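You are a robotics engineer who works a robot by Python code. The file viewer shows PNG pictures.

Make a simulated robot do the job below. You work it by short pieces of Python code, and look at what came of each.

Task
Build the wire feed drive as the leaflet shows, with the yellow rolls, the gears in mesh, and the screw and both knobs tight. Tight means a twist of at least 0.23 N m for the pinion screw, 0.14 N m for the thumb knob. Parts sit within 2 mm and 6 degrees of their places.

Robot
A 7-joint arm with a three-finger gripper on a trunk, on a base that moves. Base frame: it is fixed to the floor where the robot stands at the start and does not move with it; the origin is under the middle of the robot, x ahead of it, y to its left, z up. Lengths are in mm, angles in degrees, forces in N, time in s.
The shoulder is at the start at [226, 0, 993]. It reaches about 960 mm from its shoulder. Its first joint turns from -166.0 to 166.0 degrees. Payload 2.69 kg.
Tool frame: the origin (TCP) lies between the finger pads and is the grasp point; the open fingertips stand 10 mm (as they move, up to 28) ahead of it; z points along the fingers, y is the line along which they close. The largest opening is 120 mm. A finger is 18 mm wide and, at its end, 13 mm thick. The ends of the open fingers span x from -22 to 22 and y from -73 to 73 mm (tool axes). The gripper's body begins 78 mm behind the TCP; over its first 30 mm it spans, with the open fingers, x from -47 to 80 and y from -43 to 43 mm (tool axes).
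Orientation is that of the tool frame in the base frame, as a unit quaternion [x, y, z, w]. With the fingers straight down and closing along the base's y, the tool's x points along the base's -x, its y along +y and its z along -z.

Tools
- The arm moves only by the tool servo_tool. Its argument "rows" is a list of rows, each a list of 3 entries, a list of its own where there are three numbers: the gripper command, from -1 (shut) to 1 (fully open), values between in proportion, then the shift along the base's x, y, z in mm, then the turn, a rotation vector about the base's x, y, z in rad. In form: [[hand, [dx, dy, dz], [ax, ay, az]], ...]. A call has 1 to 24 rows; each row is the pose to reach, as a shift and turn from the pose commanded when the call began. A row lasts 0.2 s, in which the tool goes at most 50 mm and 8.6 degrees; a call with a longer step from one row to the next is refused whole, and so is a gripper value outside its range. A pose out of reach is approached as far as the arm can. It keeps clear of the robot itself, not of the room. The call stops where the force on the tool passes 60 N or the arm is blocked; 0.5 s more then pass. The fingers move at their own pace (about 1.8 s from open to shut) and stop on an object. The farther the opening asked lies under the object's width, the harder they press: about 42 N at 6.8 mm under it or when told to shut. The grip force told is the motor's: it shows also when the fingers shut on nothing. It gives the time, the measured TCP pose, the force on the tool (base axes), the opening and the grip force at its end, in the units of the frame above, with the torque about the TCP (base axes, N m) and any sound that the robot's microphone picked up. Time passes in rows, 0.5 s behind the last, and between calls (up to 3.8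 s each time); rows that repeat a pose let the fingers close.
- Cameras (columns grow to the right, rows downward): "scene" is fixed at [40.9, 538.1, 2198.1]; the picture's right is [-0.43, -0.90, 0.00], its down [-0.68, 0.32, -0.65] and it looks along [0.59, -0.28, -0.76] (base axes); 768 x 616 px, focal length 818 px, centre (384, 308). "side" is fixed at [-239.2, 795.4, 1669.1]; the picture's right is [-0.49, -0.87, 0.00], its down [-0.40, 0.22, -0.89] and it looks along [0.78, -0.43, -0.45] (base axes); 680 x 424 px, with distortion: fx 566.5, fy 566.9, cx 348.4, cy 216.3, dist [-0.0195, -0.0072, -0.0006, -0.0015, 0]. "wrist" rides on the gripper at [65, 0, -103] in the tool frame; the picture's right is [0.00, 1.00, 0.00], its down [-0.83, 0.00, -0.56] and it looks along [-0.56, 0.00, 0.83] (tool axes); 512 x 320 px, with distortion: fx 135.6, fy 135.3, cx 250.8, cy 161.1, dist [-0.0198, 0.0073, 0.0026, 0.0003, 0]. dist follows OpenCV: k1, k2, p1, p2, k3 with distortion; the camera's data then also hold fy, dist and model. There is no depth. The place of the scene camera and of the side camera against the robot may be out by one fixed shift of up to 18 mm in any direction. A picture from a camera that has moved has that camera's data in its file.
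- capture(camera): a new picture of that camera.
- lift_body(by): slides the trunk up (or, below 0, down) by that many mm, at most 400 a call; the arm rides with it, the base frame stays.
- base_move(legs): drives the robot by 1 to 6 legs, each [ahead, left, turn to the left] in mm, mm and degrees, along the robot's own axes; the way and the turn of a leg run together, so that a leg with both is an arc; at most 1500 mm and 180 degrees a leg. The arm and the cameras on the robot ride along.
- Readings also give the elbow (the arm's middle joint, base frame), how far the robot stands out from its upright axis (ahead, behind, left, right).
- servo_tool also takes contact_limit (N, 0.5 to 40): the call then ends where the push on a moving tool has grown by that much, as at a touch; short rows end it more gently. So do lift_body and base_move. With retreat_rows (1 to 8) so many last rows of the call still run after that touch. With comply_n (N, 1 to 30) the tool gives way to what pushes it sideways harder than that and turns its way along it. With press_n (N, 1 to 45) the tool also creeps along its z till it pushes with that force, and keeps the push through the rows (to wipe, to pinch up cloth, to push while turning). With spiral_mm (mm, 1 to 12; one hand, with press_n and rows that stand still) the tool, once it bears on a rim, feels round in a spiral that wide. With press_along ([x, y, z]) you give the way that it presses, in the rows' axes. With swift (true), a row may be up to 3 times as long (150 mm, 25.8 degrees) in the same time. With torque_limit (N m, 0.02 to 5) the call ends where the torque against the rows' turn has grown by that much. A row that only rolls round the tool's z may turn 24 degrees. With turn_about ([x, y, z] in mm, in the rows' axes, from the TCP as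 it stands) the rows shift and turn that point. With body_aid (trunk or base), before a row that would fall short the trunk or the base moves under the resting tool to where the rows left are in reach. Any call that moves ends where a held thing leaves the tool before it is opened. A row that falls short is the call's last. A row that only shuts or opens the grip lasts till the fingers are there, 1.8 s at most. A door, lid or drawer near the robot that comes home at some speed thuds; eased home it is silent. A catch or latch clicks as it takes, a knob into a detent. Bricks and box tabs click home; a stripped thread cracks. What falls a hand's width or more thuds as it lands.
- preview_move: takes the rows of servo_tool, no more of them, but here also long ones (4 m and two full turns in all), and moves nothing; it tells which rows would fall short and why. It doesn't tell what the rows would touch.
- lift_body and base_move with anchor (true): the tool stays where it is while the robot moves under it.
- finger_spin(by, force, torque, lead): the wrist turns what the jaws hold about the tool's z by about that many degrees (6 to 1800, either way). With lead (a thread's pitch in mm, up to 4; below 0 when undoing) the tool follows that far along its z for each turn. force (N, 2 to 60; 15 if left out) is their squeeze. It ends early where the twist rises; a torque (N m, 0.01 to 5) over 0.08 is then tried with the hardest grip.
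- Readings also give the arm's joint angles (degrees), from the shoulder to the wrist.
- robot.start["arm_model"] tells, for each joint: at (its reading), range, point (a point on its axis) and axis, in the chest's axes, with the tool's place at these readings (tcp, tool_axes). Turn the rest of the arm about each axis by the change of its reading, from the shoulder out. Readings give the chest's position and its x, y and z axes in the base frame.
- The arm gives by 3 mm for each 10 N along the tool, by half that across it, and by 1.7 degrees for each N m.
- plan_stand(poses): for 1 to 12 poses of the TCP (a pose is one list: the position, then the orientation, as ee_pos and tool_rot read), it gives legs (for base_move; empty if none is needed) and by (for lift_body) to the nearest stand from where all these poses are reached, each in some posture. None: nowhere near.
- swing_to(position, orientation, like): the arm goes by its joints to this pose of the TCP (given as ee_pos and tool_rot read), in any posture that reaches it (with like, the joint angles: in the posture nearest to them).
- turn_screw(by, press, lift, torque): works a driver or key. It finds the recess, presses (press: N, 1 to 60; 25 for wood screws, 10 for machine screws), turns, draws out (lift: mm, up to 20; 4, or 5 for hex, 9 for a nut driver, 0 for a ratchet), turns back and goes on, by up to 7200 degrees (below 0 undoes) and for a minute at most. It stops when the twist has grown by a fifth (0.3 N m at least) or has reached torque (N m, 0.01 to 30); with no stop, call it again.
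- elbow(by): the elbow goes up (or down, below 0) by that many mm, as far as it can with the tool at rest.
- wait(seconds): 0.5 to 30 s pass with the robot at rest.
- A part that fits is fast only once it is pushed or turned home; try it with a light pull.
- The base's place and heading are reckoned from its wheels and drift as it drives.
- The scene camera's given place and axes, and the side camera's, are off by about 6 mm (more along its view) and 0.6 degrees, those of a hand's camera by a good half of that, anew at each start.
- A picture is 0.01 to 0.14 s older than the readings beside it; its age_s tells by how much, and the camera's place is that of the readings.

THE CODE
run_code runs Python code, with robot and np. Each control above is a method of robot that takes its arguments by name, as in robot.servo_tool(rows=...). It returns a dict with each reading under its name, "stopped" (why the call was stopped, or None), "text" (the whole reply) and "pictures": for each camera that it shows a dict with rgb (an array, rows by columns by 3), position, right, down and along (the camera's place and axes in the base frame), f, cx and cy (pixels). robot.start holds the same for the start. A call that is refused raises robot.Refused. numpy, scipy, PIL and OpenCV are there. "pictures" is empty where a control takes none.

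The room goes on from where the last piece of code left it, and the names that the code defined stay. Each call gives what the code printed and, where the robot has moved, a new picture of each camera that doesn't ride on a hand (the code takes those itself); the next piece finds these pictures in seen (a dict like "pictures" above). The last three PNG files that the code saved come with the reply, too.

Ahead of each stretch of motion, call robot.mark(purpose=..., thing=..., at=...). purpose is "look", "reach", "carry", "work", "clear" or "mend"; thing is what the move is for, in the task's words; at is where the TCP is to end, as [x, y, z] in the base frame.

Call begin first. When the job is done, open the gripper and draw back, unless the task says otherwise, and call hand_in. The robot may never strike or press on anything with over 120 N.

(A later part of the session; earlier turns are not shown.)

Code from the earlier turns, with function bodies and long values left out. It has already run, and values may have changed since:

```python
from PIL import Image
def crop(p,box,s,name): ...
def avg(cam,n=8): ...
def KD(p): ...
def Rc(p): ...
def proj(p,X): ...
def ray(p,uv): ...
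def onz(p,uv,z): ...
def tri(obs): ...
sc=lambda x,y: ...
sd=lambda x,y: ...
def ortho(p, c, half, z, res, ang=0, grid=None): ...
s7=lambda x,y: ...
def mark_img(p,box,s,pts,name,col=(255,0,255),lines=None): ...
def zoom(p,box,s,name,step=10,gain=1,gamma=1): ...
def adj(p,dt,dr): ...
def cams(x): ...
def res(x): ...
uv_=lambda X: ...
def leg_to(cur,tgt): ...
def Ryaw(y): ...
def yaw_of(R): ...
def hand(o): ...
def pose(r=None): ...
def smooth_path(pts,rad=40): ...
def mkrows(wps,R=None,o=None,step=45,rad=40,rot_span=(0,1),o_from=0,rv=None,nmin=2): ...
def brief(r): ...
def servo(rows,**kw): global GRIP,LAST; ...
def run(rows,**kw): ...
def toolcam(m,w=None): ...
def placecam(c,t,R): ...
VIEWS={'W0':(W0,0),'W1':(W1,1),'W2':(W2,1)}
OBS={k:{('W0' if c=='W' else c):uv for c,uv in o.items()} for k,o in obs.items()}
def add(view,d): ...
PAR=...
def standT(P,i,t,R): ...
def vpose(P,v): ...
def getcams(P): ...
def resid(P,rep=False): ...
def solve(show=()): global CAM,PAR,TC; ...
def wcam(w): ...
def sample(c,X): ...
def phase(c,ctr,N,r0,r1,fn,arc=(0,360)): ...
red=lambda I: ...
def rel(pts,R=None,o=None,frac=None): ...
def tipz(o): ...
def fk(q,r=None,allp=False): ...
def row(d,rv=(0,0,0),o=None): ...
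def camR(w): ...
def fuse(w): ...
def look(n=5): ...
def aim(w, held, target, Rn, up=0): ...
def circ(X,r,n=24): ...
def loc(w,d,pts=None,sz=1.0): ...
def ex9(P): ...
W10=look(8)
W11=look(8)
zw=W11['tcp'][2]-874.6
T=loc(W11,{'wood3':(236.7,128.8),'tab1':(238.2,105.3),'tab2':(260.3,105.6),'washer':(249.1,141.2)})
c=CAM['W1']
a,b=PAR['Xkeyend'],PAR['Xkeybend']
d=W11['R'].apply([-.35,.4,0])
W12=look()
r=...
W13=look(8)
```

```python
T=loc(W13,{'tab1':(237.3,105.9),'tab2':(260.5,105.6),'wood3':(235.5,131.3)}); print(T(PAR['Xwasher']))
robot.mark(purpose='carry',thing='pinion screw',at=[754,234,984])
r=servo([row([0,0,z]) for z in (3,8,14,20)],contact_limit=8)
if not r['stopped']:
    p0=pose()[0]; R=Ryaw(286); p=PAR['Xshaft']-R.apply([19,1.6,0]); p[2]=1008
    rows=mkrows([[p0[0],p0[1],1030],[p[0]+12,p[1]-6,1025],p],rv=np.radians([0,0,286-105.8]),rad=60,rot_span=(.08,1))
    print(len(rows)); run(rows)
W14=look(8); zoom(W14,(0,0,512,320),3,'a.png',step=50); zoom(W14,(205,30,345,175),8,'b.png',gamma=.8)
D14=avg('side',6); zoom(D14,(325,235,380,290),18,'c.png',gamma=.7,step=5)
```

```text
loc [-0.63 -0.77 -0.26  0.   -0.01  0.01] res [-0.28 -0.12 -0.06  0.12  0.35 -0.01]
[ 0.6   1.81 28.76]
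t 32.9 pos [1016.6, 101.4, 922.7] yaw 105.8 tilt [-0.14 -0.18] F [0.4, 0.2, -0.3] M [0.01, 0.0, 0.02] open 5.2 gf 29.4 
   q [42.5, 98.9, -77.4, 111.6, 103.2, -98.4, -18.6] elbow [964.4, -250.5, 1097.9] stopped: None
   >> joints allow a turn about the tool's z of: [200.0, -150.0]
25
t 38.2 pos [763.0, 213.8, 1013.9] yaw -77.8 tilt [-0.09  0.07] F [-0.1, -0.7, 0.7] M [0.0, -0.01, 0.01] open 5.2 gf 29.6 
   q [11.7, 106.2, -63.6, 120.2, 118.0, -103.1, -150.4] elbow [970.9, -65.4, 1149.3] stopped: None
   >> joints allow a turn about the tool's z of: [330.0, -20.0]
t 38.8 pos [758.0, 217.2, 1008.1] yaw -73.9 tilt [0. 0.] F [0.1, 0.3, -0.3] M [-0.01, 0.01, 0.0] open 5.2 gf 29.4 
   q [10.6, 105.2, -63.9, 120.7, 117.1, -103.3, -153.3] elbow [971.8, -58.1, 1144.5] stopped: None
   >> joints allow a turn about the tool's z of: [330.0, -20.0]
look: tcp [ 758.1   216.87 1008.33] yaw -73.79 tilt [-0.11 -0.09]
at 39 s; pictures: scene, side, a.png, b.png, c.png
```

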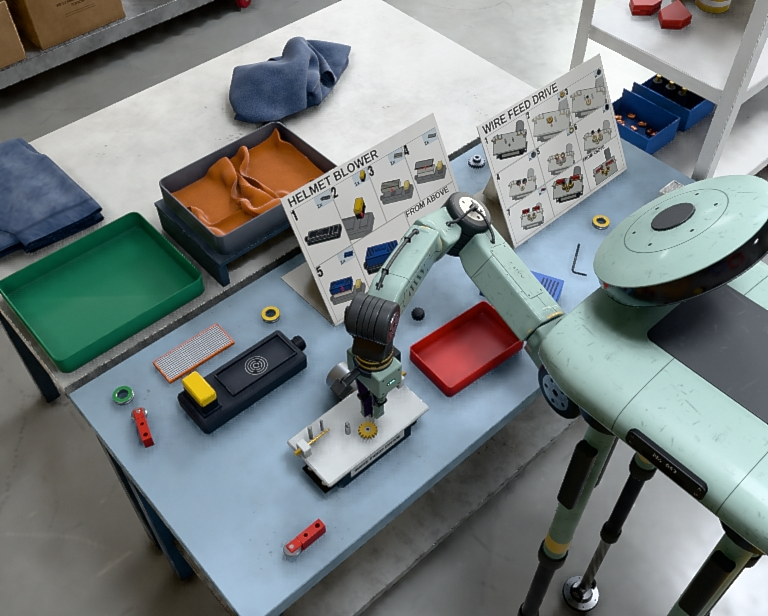

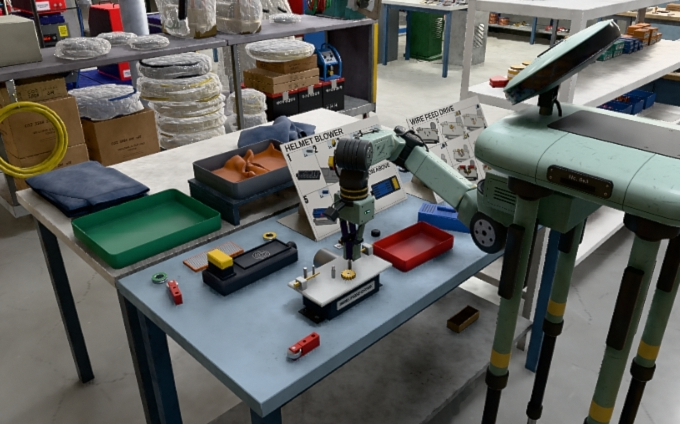

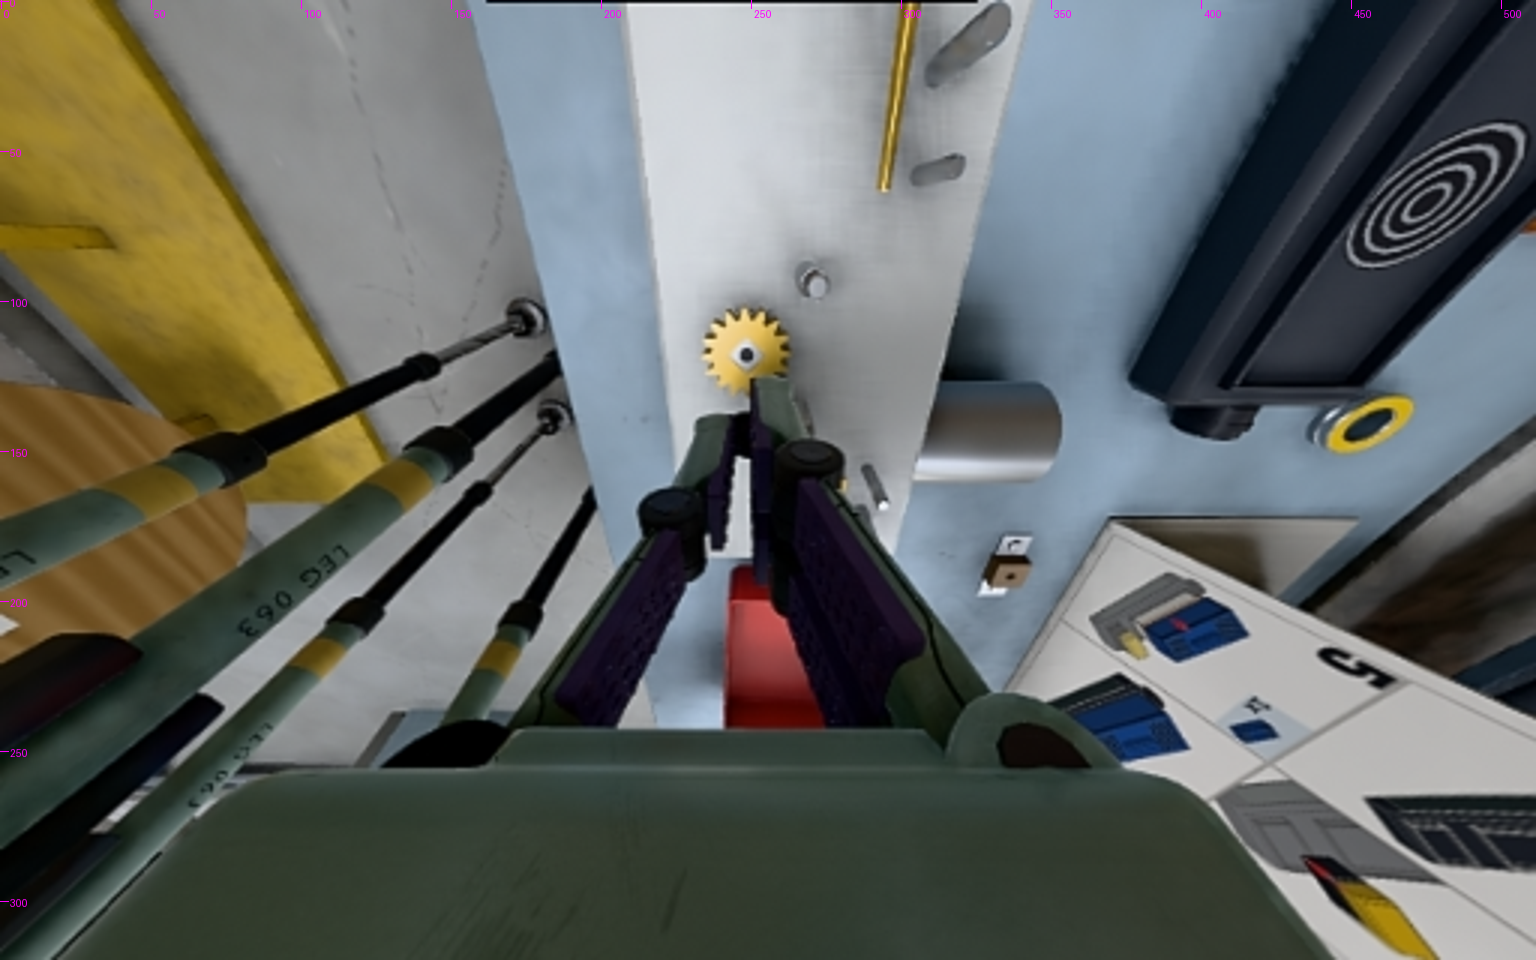

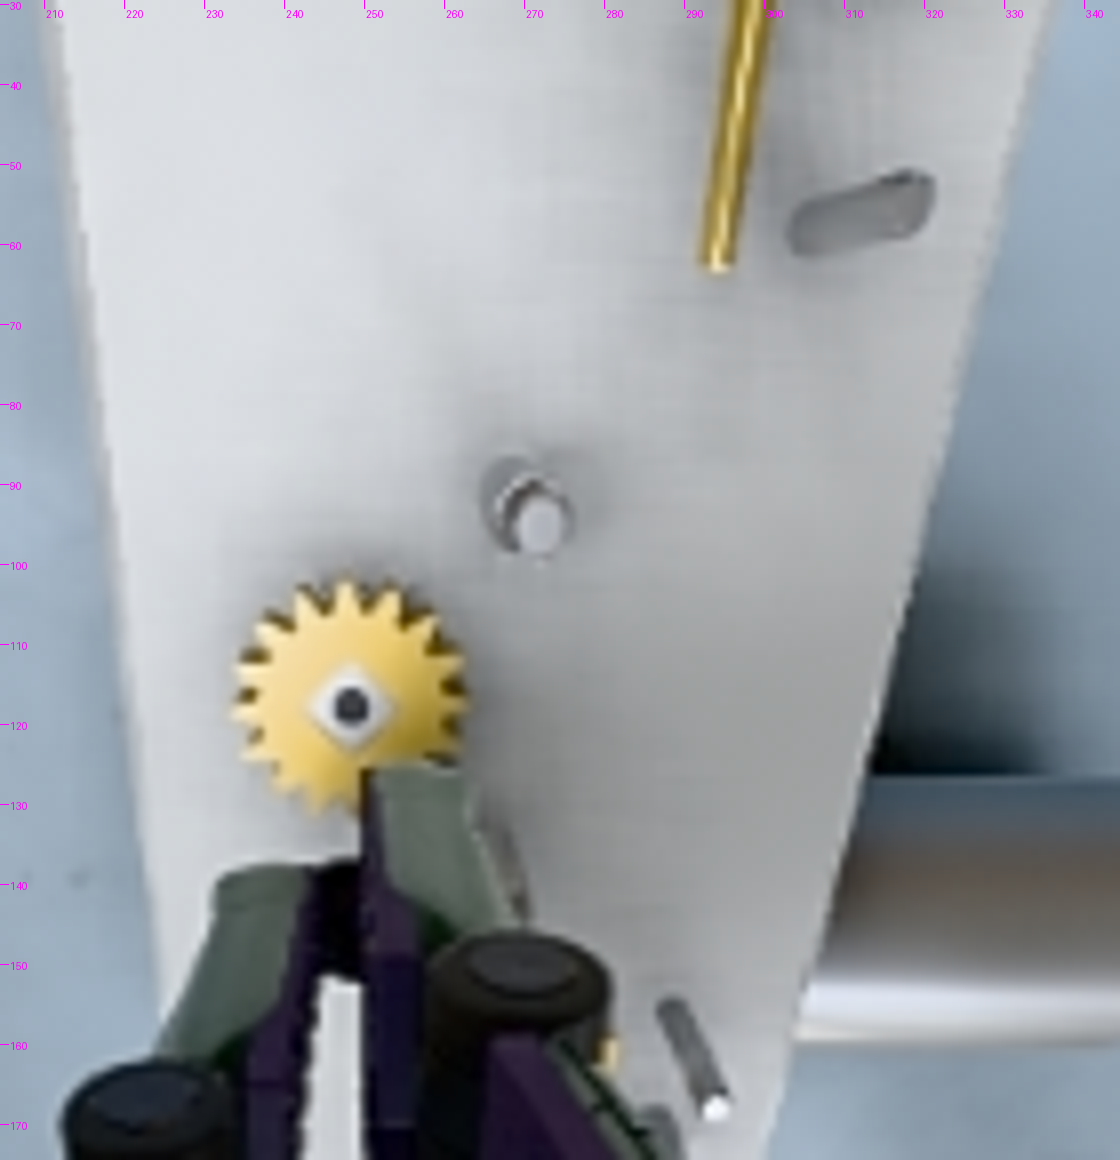

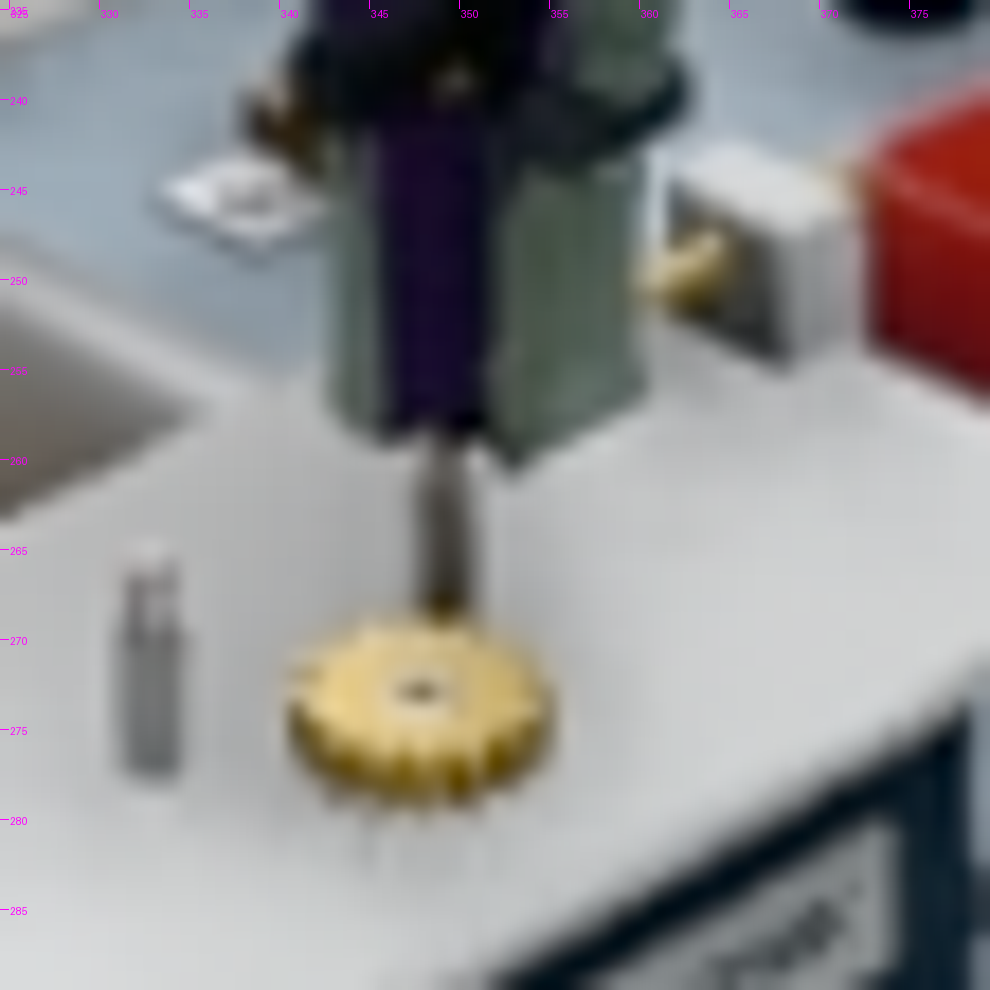

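```python
zoom(W14,(255,0,345,105),11,'a.png',step=5)
im=Image.new('RGB',(1500,800)); im.paste(zoom(W14,(315,160,385,210),10,None),(0,0)); im.paste(zoom(W14,(425,120,480,180),10,None),(720,0)); im.save('b.png')
zoom(W14,(228,98,268,160),18,'c.png',step=5,gamma=.5)
```

```text
at 39 s; pictures: a.png, b.png, c.png
```

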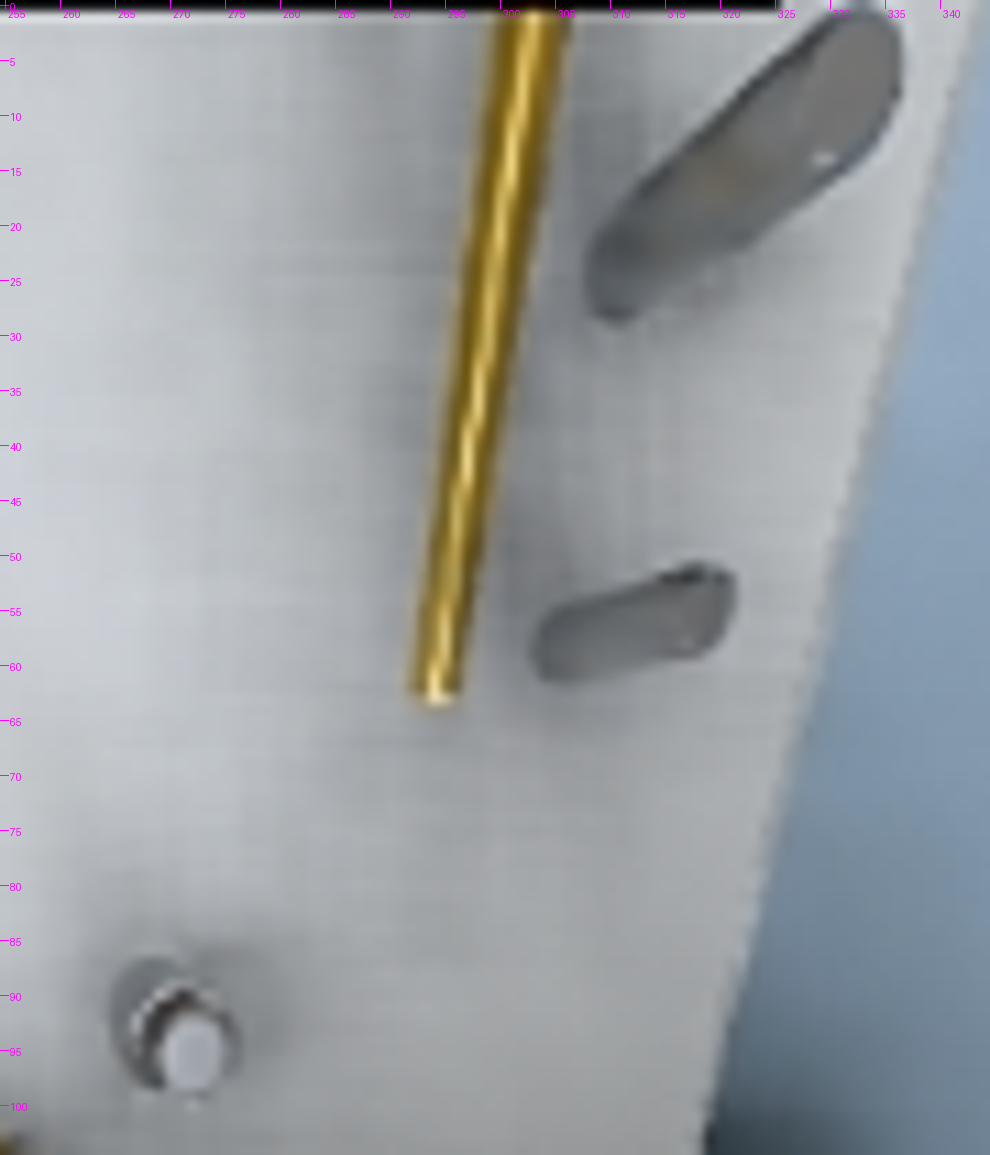

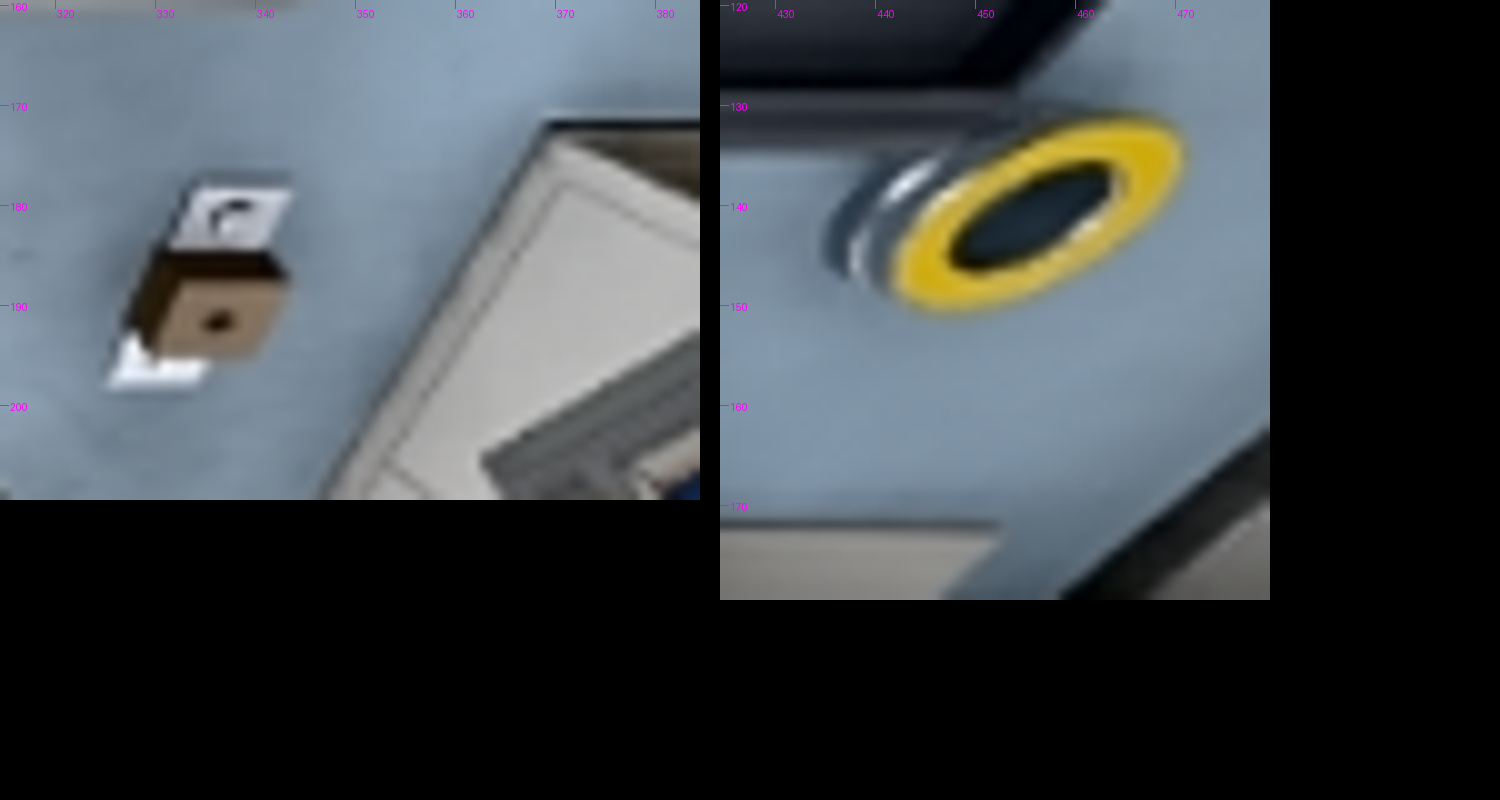

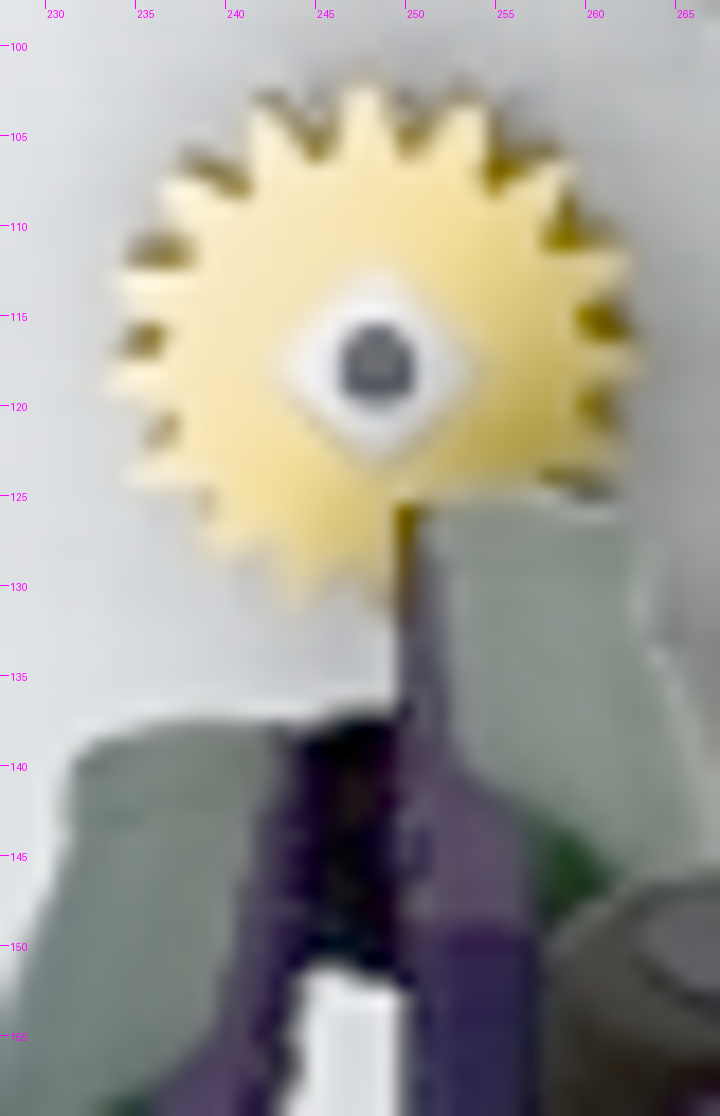

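```python
VIEWS['W14']=(W14,1)
add('W14',{'shaft':(248.45,117.7),'postL':(271.9,95.2),'pinL2':(318.7,55),'pinL1':(332.5,7.2),'wireL':(294,63),'pinR2':(294,168.1),'roll1':(456.2,141),'leafcorner':(368.6,172),'wood1':(332.8,187.4),'wood2':(343.8,187.4),'wood4':(329.5,195.4),'tab2':(325,198.2),'holderL':(334,178.1)})
solve(('shaft','postL','postR','pinR1','pinR2','pinL1','pinL2','wireR','wireL','roll1'))
t,R=vpose(PAR,'W14'); st=R.inv().apply(PAR['Xshaft']-t); st=onz(TC,(248.45,117.7),st[2]); print('shaft in tool',st)
print('pinion phase',[phase(CAM['W14'],PAR['Xshaft']+[0,0,.4],16,15,17,red,a) for a in((45,135),(135,202.5),(11.25,56.25))])
print(onz(TC,(248.5,137.2),29.2),onz(TC,(248.5,152),27.8),onz(TC,(248.5,152),22.8))
HS=np.array([0.1,1.65,37.])
d,rv=aim(W14,HS,st,Ryaw(286.2),4); print(d,np.degrees(rv))
r=servo([row(d*[.7,.7,.4]),row(d*[1,1,.8]),row(d)])
W15=look(); zoom(W15,(215,10,365,170),8,'b.png')
D15=avg('side',6); zoom(D15,(325,235,380,290),18,'c.png',gamma=.7,step=5)
```

```text
S rms 0.22 [('leafBL', [-0.8, 0.1])]
D rms 0.21 []
W0 rms 0.25 []
W1 rms 0.37 [('leafBL', [-0.7, -0.9])]
W2 rms 0.28 [('pinL1', [-0.1, 0.8])]
W3 rms 0.09 []
W6 rms 0.11 []
W9 rms 0.17 []
W10 rms 0.18 []
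W14 rms 0.22 []
pads rms 0.60
m [-1.1   3.41  3.43 -0.09  0.15 -0.1 ] +- [0.32 0.24 0.5  0.08 0.1  0.09]
zt [860.5] +- [0.43]
fing [  8.54  12.97  47.86 569.23   1.15] +- [0.12 0.14 0.36 0.   0.22]
eW0 [-0.01  0.    0.32 -0.07 -0.17  0.01] +- [0.5  0.5  0.51 0.09 0.12 0.13]
st0 [-3.12  0.28  0.05] +- [1.39 1.72 0.18]
eW1 [ 0.17  0.38 -0.52  0.06 -0.01 -0.  ] +- [0.49 0.53 0.56 0.13 0.12 0.12]
eW2 [-1.05 -0.39  0.84 -0.06  0.05  0.1 ] +- [0.39 0.36 0.5  0.11 0.1  0.09]
tz120 [9.57] +- [0.49]
tz55.6 [26.52] +- [0.6]
Xshaft [754.67 234.14 943.87] +- [0.38 0.38 0.46]
XpostL [769.13 267.12 965.76] +- [0.48 0.41 0.87]
XpostR [784.79 213.46 966.67] +- [0.37 0.4  0.65]
XpinL1 [788.71 332.35 969.69] +- [0.53 0.47 0.93]
XpinL2 [795.57 307.03 965.23] +- [0.56 0.43 0.98]
XpinR2 [828.14 194.03 965.27] +- [0.42 0.35 0.62]
XpinR1 [835.86 168.91 969.74] +- [0.48 0.38 0.66]
Xroll1 [1149.38  283.    872.05] +- [2.11 0.77 1.78]
XwireR [811.8  194.56 950.59] +- [0.48 0.37 1.03]
XwireL [781.72 298.01 949.93] +- [0.52 0.42 0.95]
eW3 [ 0.09  0.48 -0.01 -0.    0.   -0.1 ] +- [0.44 0.48 0.42 0.12 0.12 0.11]
eW6 [ 0.27 -0.11  0.02 -0.02 -0.01  0.01] +- [0.35 0.32 0.44 0.13 0.13 0.12]
eW9 [-0.4  -0.2  -0.13  0.01  0.   -0.04] +- [0.34 0.32 0.4  0.13 0.13 0.13]
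eW10 [ 0.05 -0.05 -0.16 -0.01 -0.01 -0.02] +- [0.42 0.39 0.47 0.13 0.13 0.13]
eW14 [ 0.7  -0.08 -0.36 -0.07 -0.01 -0.14] +- [0.4  0.42 0.45 0.12 0.11 0.1 ]
shaft in tool [17.87  0.93 64.06]
pinion phase [(np.float64(-4.3115242818667205), np.float64(36.99082008305796)), (np.float64(-1.1607866518481198), np.float64(40.32217794476935)), (np.float64(-6.16155893838193), np.float64(23.80113699492178))]
[ 7.76  1.36 29.2 ] [-8.9   1.26 27.8 ] [-6.05  1.34 22.8 ]
[ -5.78  16.76 -23.08] [ 0.09 -0.11 -0.01]
t 39.9 pos [753.8, 233.5, 986.5] yaw -73.7 tilt [0. 0.] F [-0.9, 0.3, 0.2] M [-0.06, 0.0, -0.01] open 5.2 gf 29.2 
   q [8.3, 104.5, -67.7, 120.3, 114.3, -100.9, -152.9] elbow [973.6, -44.6, 1138.8] stopped: None
   >> joints allow a turn about the tool's z of: [330.0, -20.0]
look: tcp [753.54 233.57 986.26] yaw -73.78 tilt [-0.14 -0.16]
at 40 s; pictures: scene, side, b.png, c.png
```

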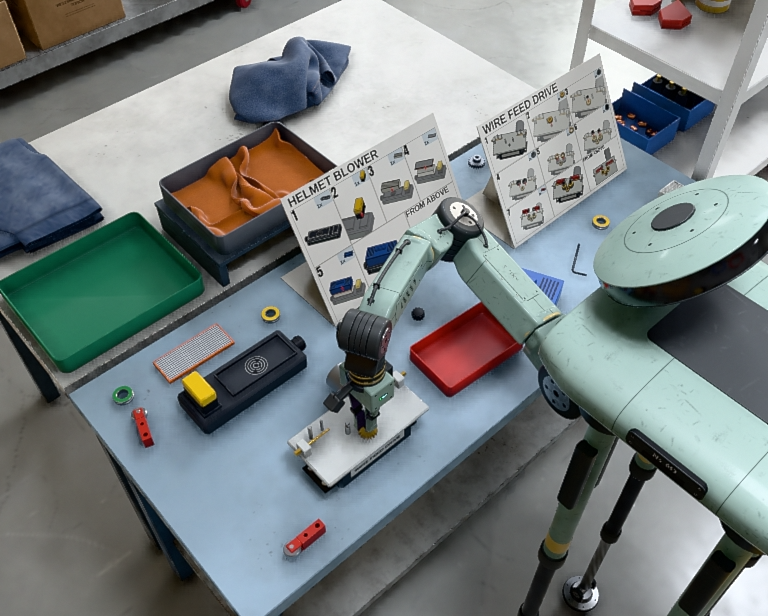

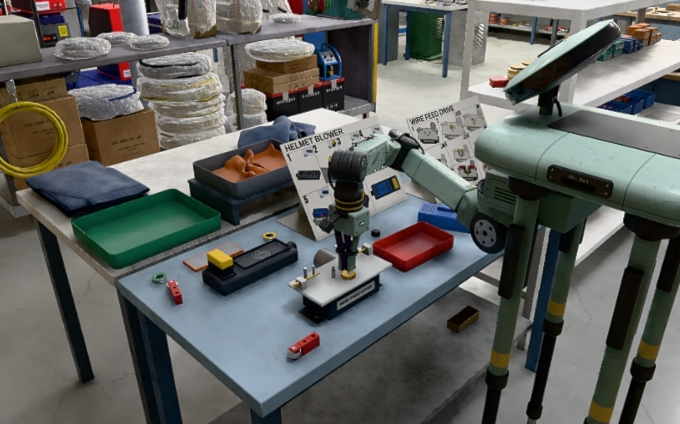

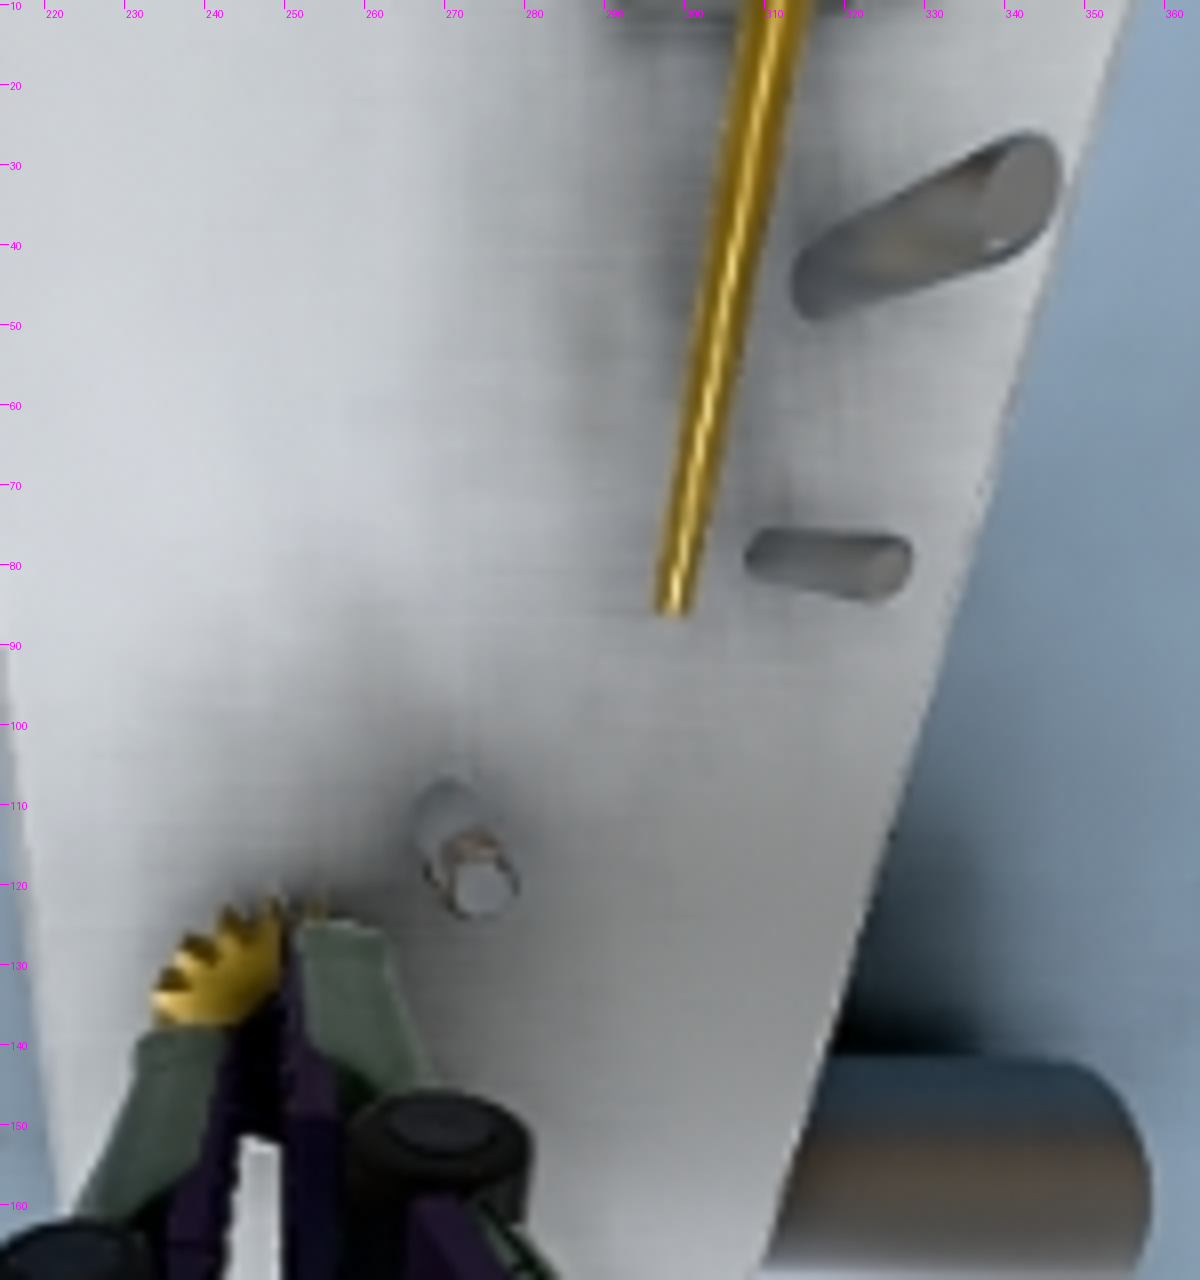

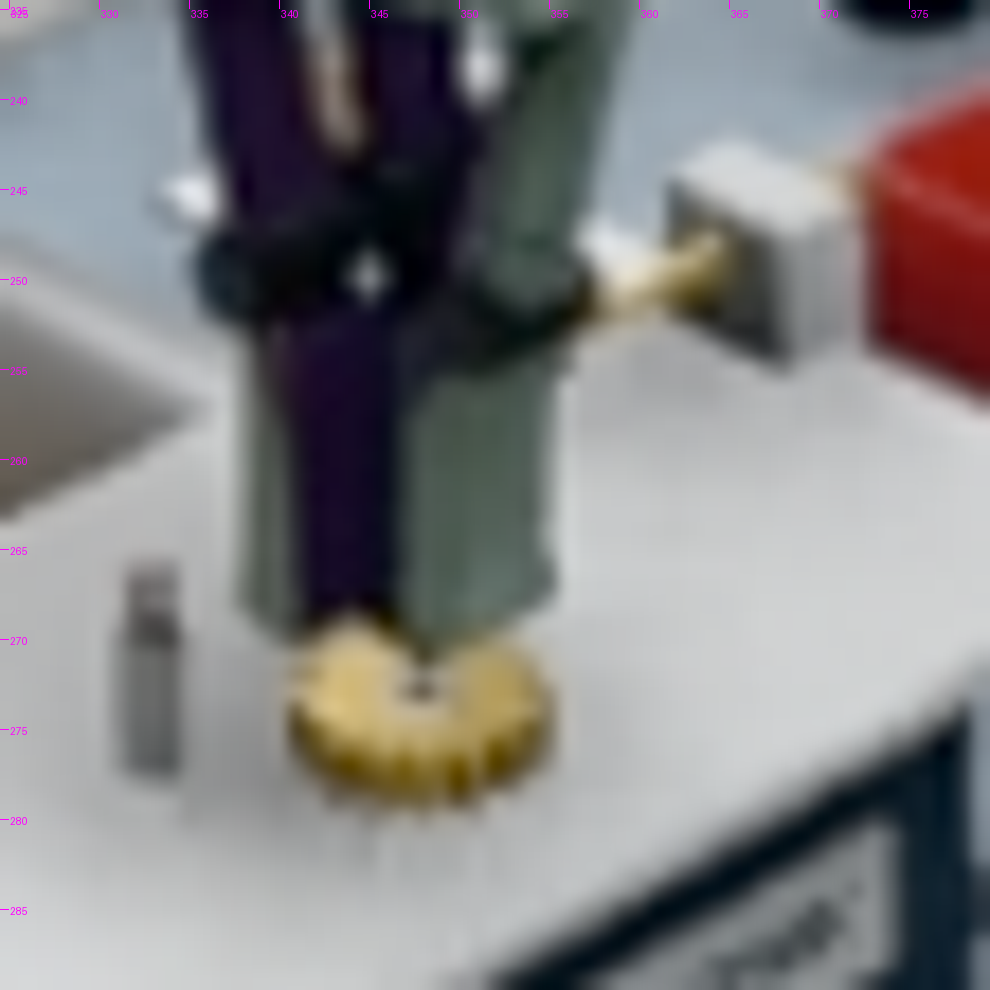

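```python
def refpts(view,keys): return {k:onz(CAM[view],OBS[k][view],PAR['X'+k][2]) for k in keys}
RP=refpts('W14',['shaft','postL','pinL2','pinL1','wireL'])
T=loc(W15,{'postL':(274.9,120.4),'pinL2':(325.3,80.5),'pinL1':(342.3,33),'wireL':(298.4,86.3)},RP); st=T(RP['shaft']); print(st)
```

```text
loc [-0.33 -0.22 -0.51  0.02  0.   -0.05] res [-0.48 -0.06  0.48  0.01  0.02  0.4  -0.09 -0.53]
[ 0.33  1.69 41.88]
at 40 s; pictures: none, as the robot has not moved
```

```python
robot.mark(purpose='carry',thing='pinion screw',at=[753.2,233.7,979])
d=W15['R'].apply([.45,0,0]); d[2]=0
r=servo([row(d+[0,0,-z]) for z in np.arange(1,12.1,1)],contact_limit=3)
W16=look(); zoom(W16,(215,10,365,170),8,'b.png')
```

```text
t 42.4 pos [753.1, 234.5, 978.1] yaw -73.7 tilt [0. 0.] F [1.5, 0.4, 0.7] M [0.01, -0.01, 0.02] open 5.2 gf 29.1 
   q [8.3, 103.7, -68.4, 121.0, 113.3, -100.5, -152.7] elbow [971.7, -42.3, 1134.8] stopped: stopped in row 10: the force on the tool changed by as much as was asked; the commanded pose now lies on the row's line, as far along as the tool got
   >> joints allow a turn about the tool's z of: [330.0, -20.0]
   >> stopped in row 10: the force on the tool changed by as much as was asked; the commanded pose now lies on the row's line, as far along as the tool got
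look: tcp [752.79 234.28 978.24] yaw -73.76 tilt [-0.21 -0.03]
at 42 s; pictures: scene, side, b.png
```

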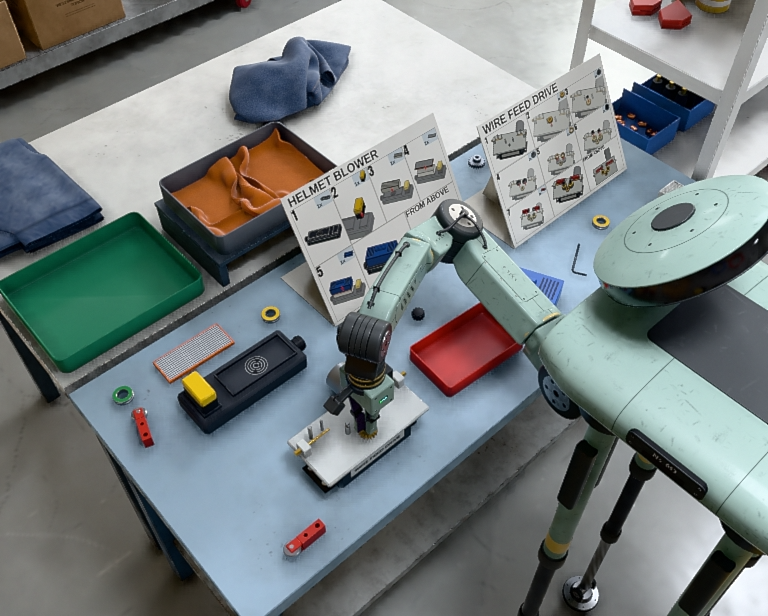

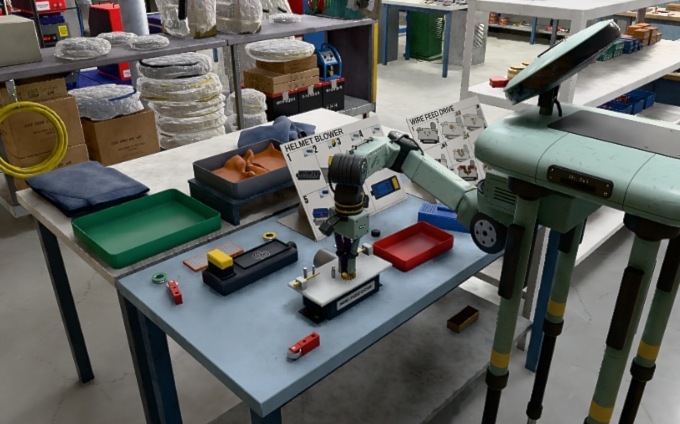

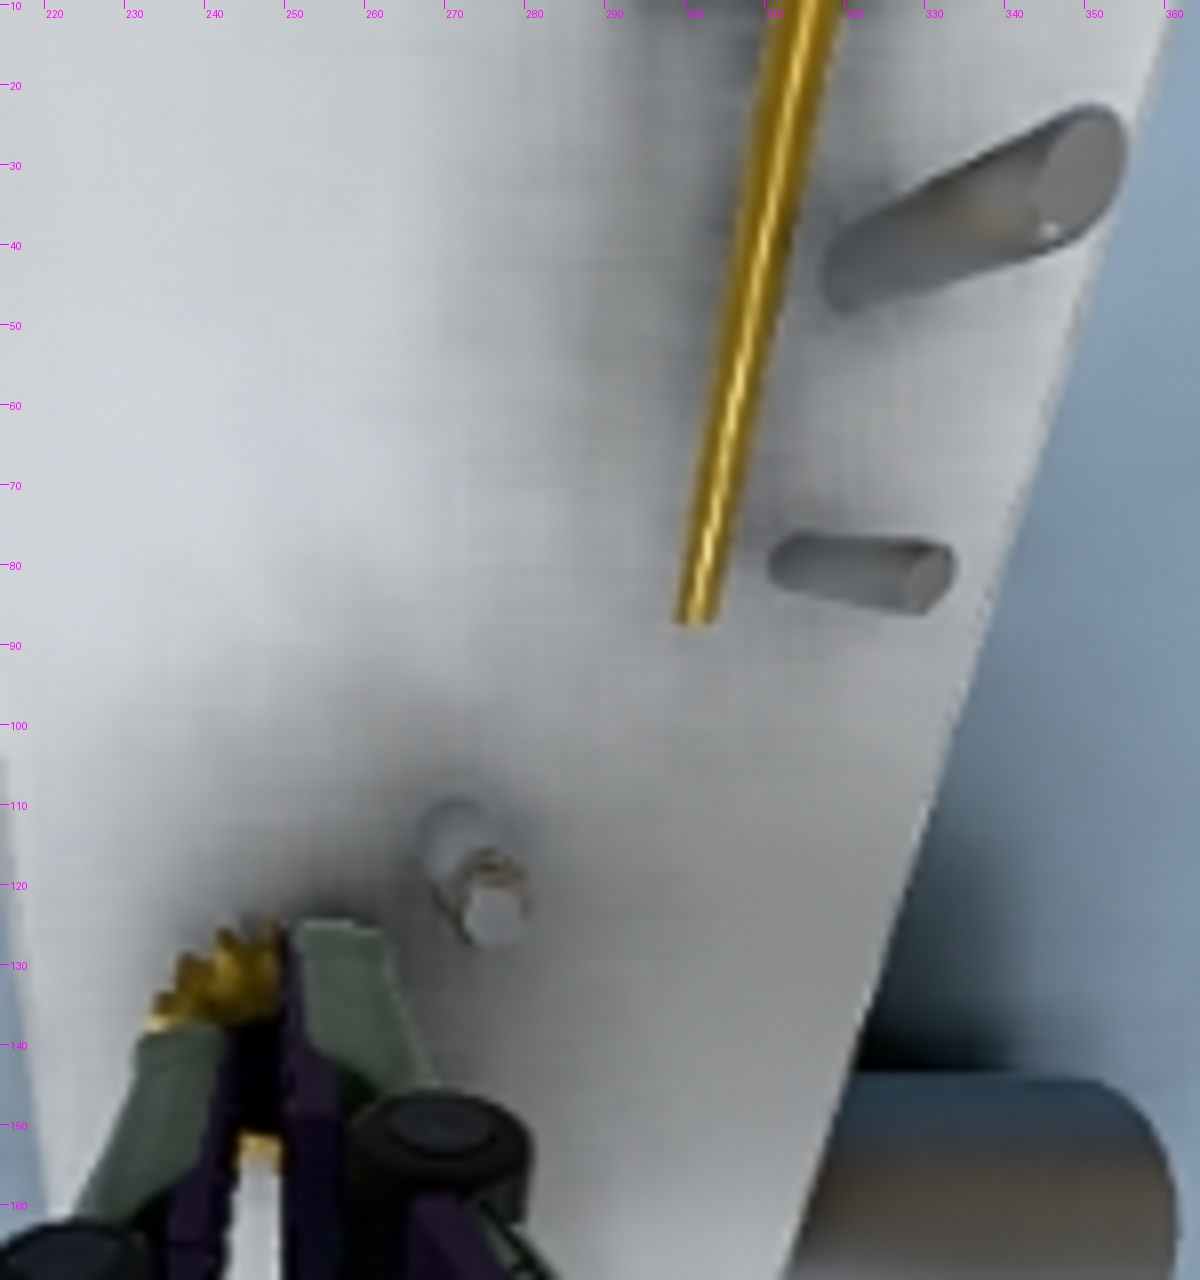

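```python
T=loc(W16,{'postL':(276.2,123.9),'pinL2':(330.4,82),'pinL1':(349.4,31),'wireL':(301.3,87.5)},RP); st=T(RP['shaft']); print(st)
D16=avg('side',6); S16=avg('scene',6)
im=Image.new('RGB',(1500,750)); im.paste(zoom(D16,(330,255,365,290),21,None,gamma=.6,step=5),(0,0)); im.paste(zoom(S16,(350,410,385,445),21,None,gamma=.6,step=5),(750,0)); im.save('a.png')
```

```text
loc [ 0.18 -0.51 -0.29  0.02  0.01 -0.06] res [-0.35 -0.19  0.27 -0.11  0.22  0.36 -0.26 -0.21]
[-0.23  1.8  34.07]
at 42 s; pictures: a.png
```

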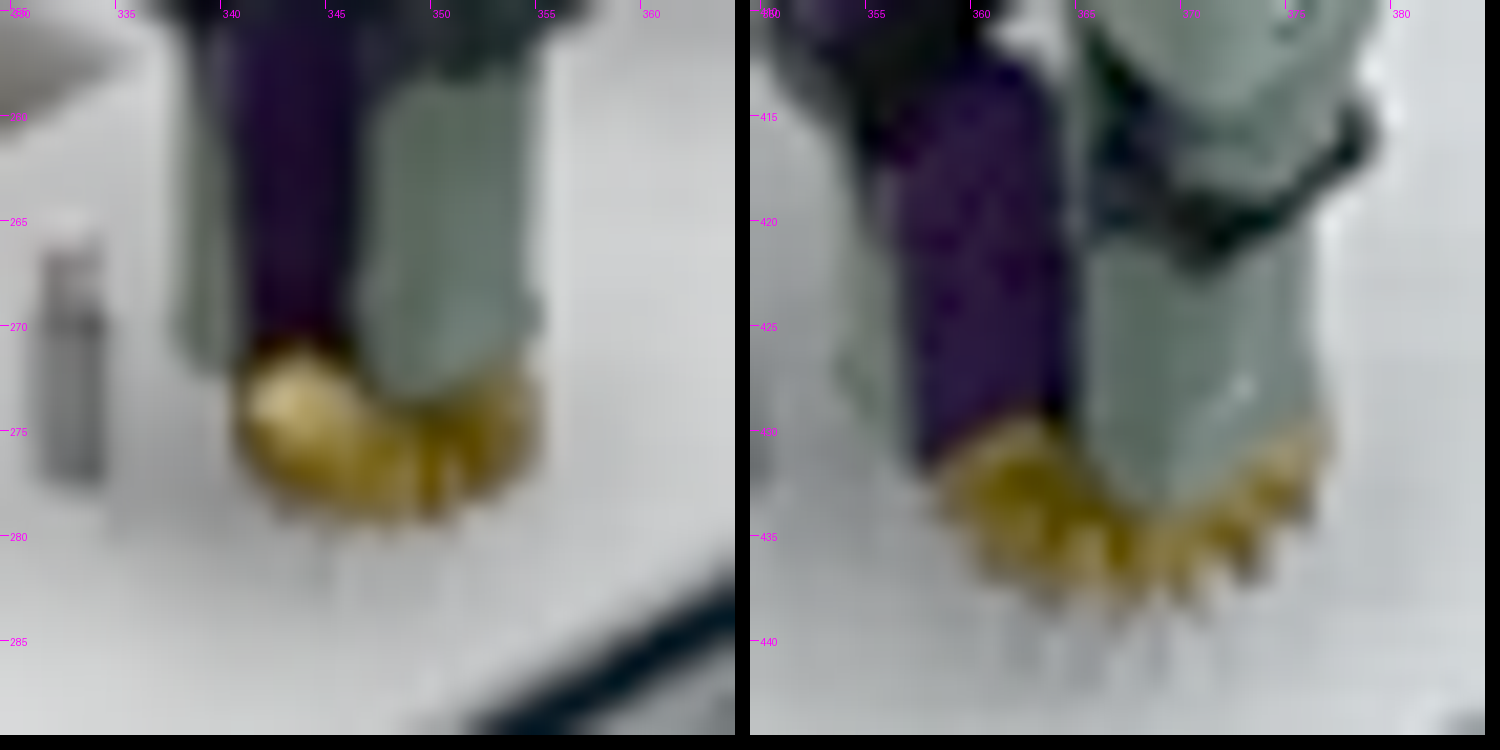

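```python
robot.mark(purpose='work',thing='pinion screw',at=[754,234,974])
def about(p): d=pose()[1].apply([p[0],p[1],0]); return [float(d[0]),float(d[1]),0.]
def turnrows(ang,step,dz=0,o=None):
    n=int(np.ceil(abs(ang)/step)); return [row([0,0,dz*(i+1)/n],[0,0,np.radians(ang)*(i+1)/n],o=o) for i in range(n)]
try:
    r=servo(turnrows(-315,18),press_n=4,turn_about=about((0,1.65)),torque_limit=.15)
except robot.Refused as e: print('refused',e)
```

```text
t 46.6 pos [754.6, 232.3, 975.8] yaw -29.2 tilt [0. 0.] F [-0.8, 0.2, 4.8] M [-0.05, 0.0, 0.02] open 5.2 gf 28.9 
   q [15.3, 125.0, -78.4, 121.1, 125.7, -81.1, 151.8] elbow [921.1, -85.7, 1249.1] stopped: None
   >> joints allow a turn about the tool's z of: [20.0, -340.0]
at 47 s; pictures: scene, side
```

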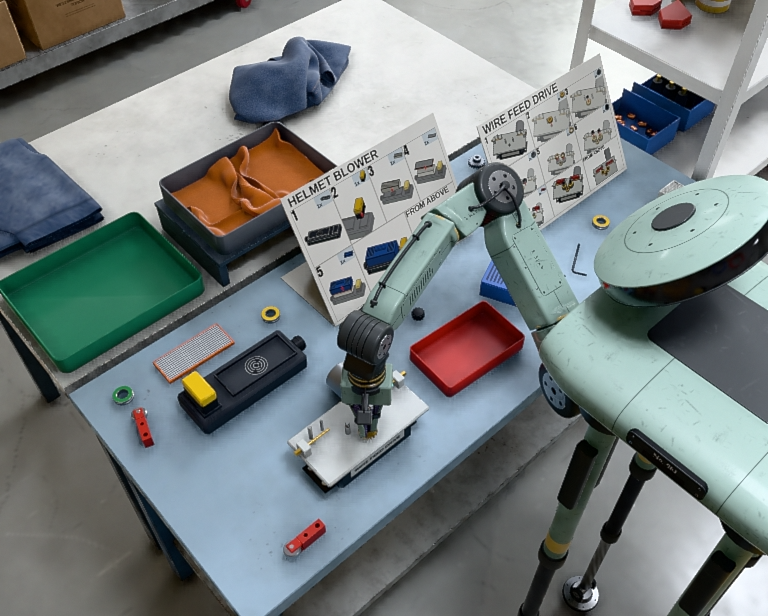

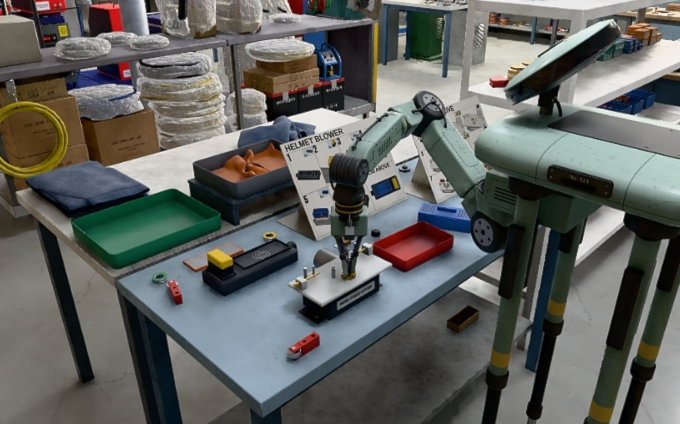

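```python
W17=look()
r=servo([row([0,0,1.4]),row([0,0,2.6]),row([0,0,2.6]),row([0,0,2.6])])
W18=look()
im=Image.new('RGB',(1600,800)); im.paste(zoom(W17,(197,105,297,205),8,None,gamma=.7),(0,0)); im.paste(zoom(W18,(197,105,297,205),8,None,gamma=.7),(800,0)); im.save('a.png')
```

```text
look: tcp [753.7  231.93 976.24] yaw -29.16 tilt [ 0.05 -0.07]
t 47.5 pos [754.7, 232.3, 975.8] yaw -29.1 tilt [0. 0.] F [-0.6, 0.4, -1.6] M [-0.03, -0.02, -0.01] open 5.2 gf 29.6 
   q [14.1, 120.6, -76.3, 121.1, 122.9, -85.0, 154.2] elbow [938.0, -77.1, 1225.6] stopped: None
   >> mean force: [-1.46, -0.14, -2.78]
   >> joints allow a turn about the tool's z of: [20.0, -340.0]
look: tcp [753.79 231.94 976.3 ] yaw -28.94 tilt [ 0.02 -0.13]
at 48 s; pictures: scene, side, a.png
```

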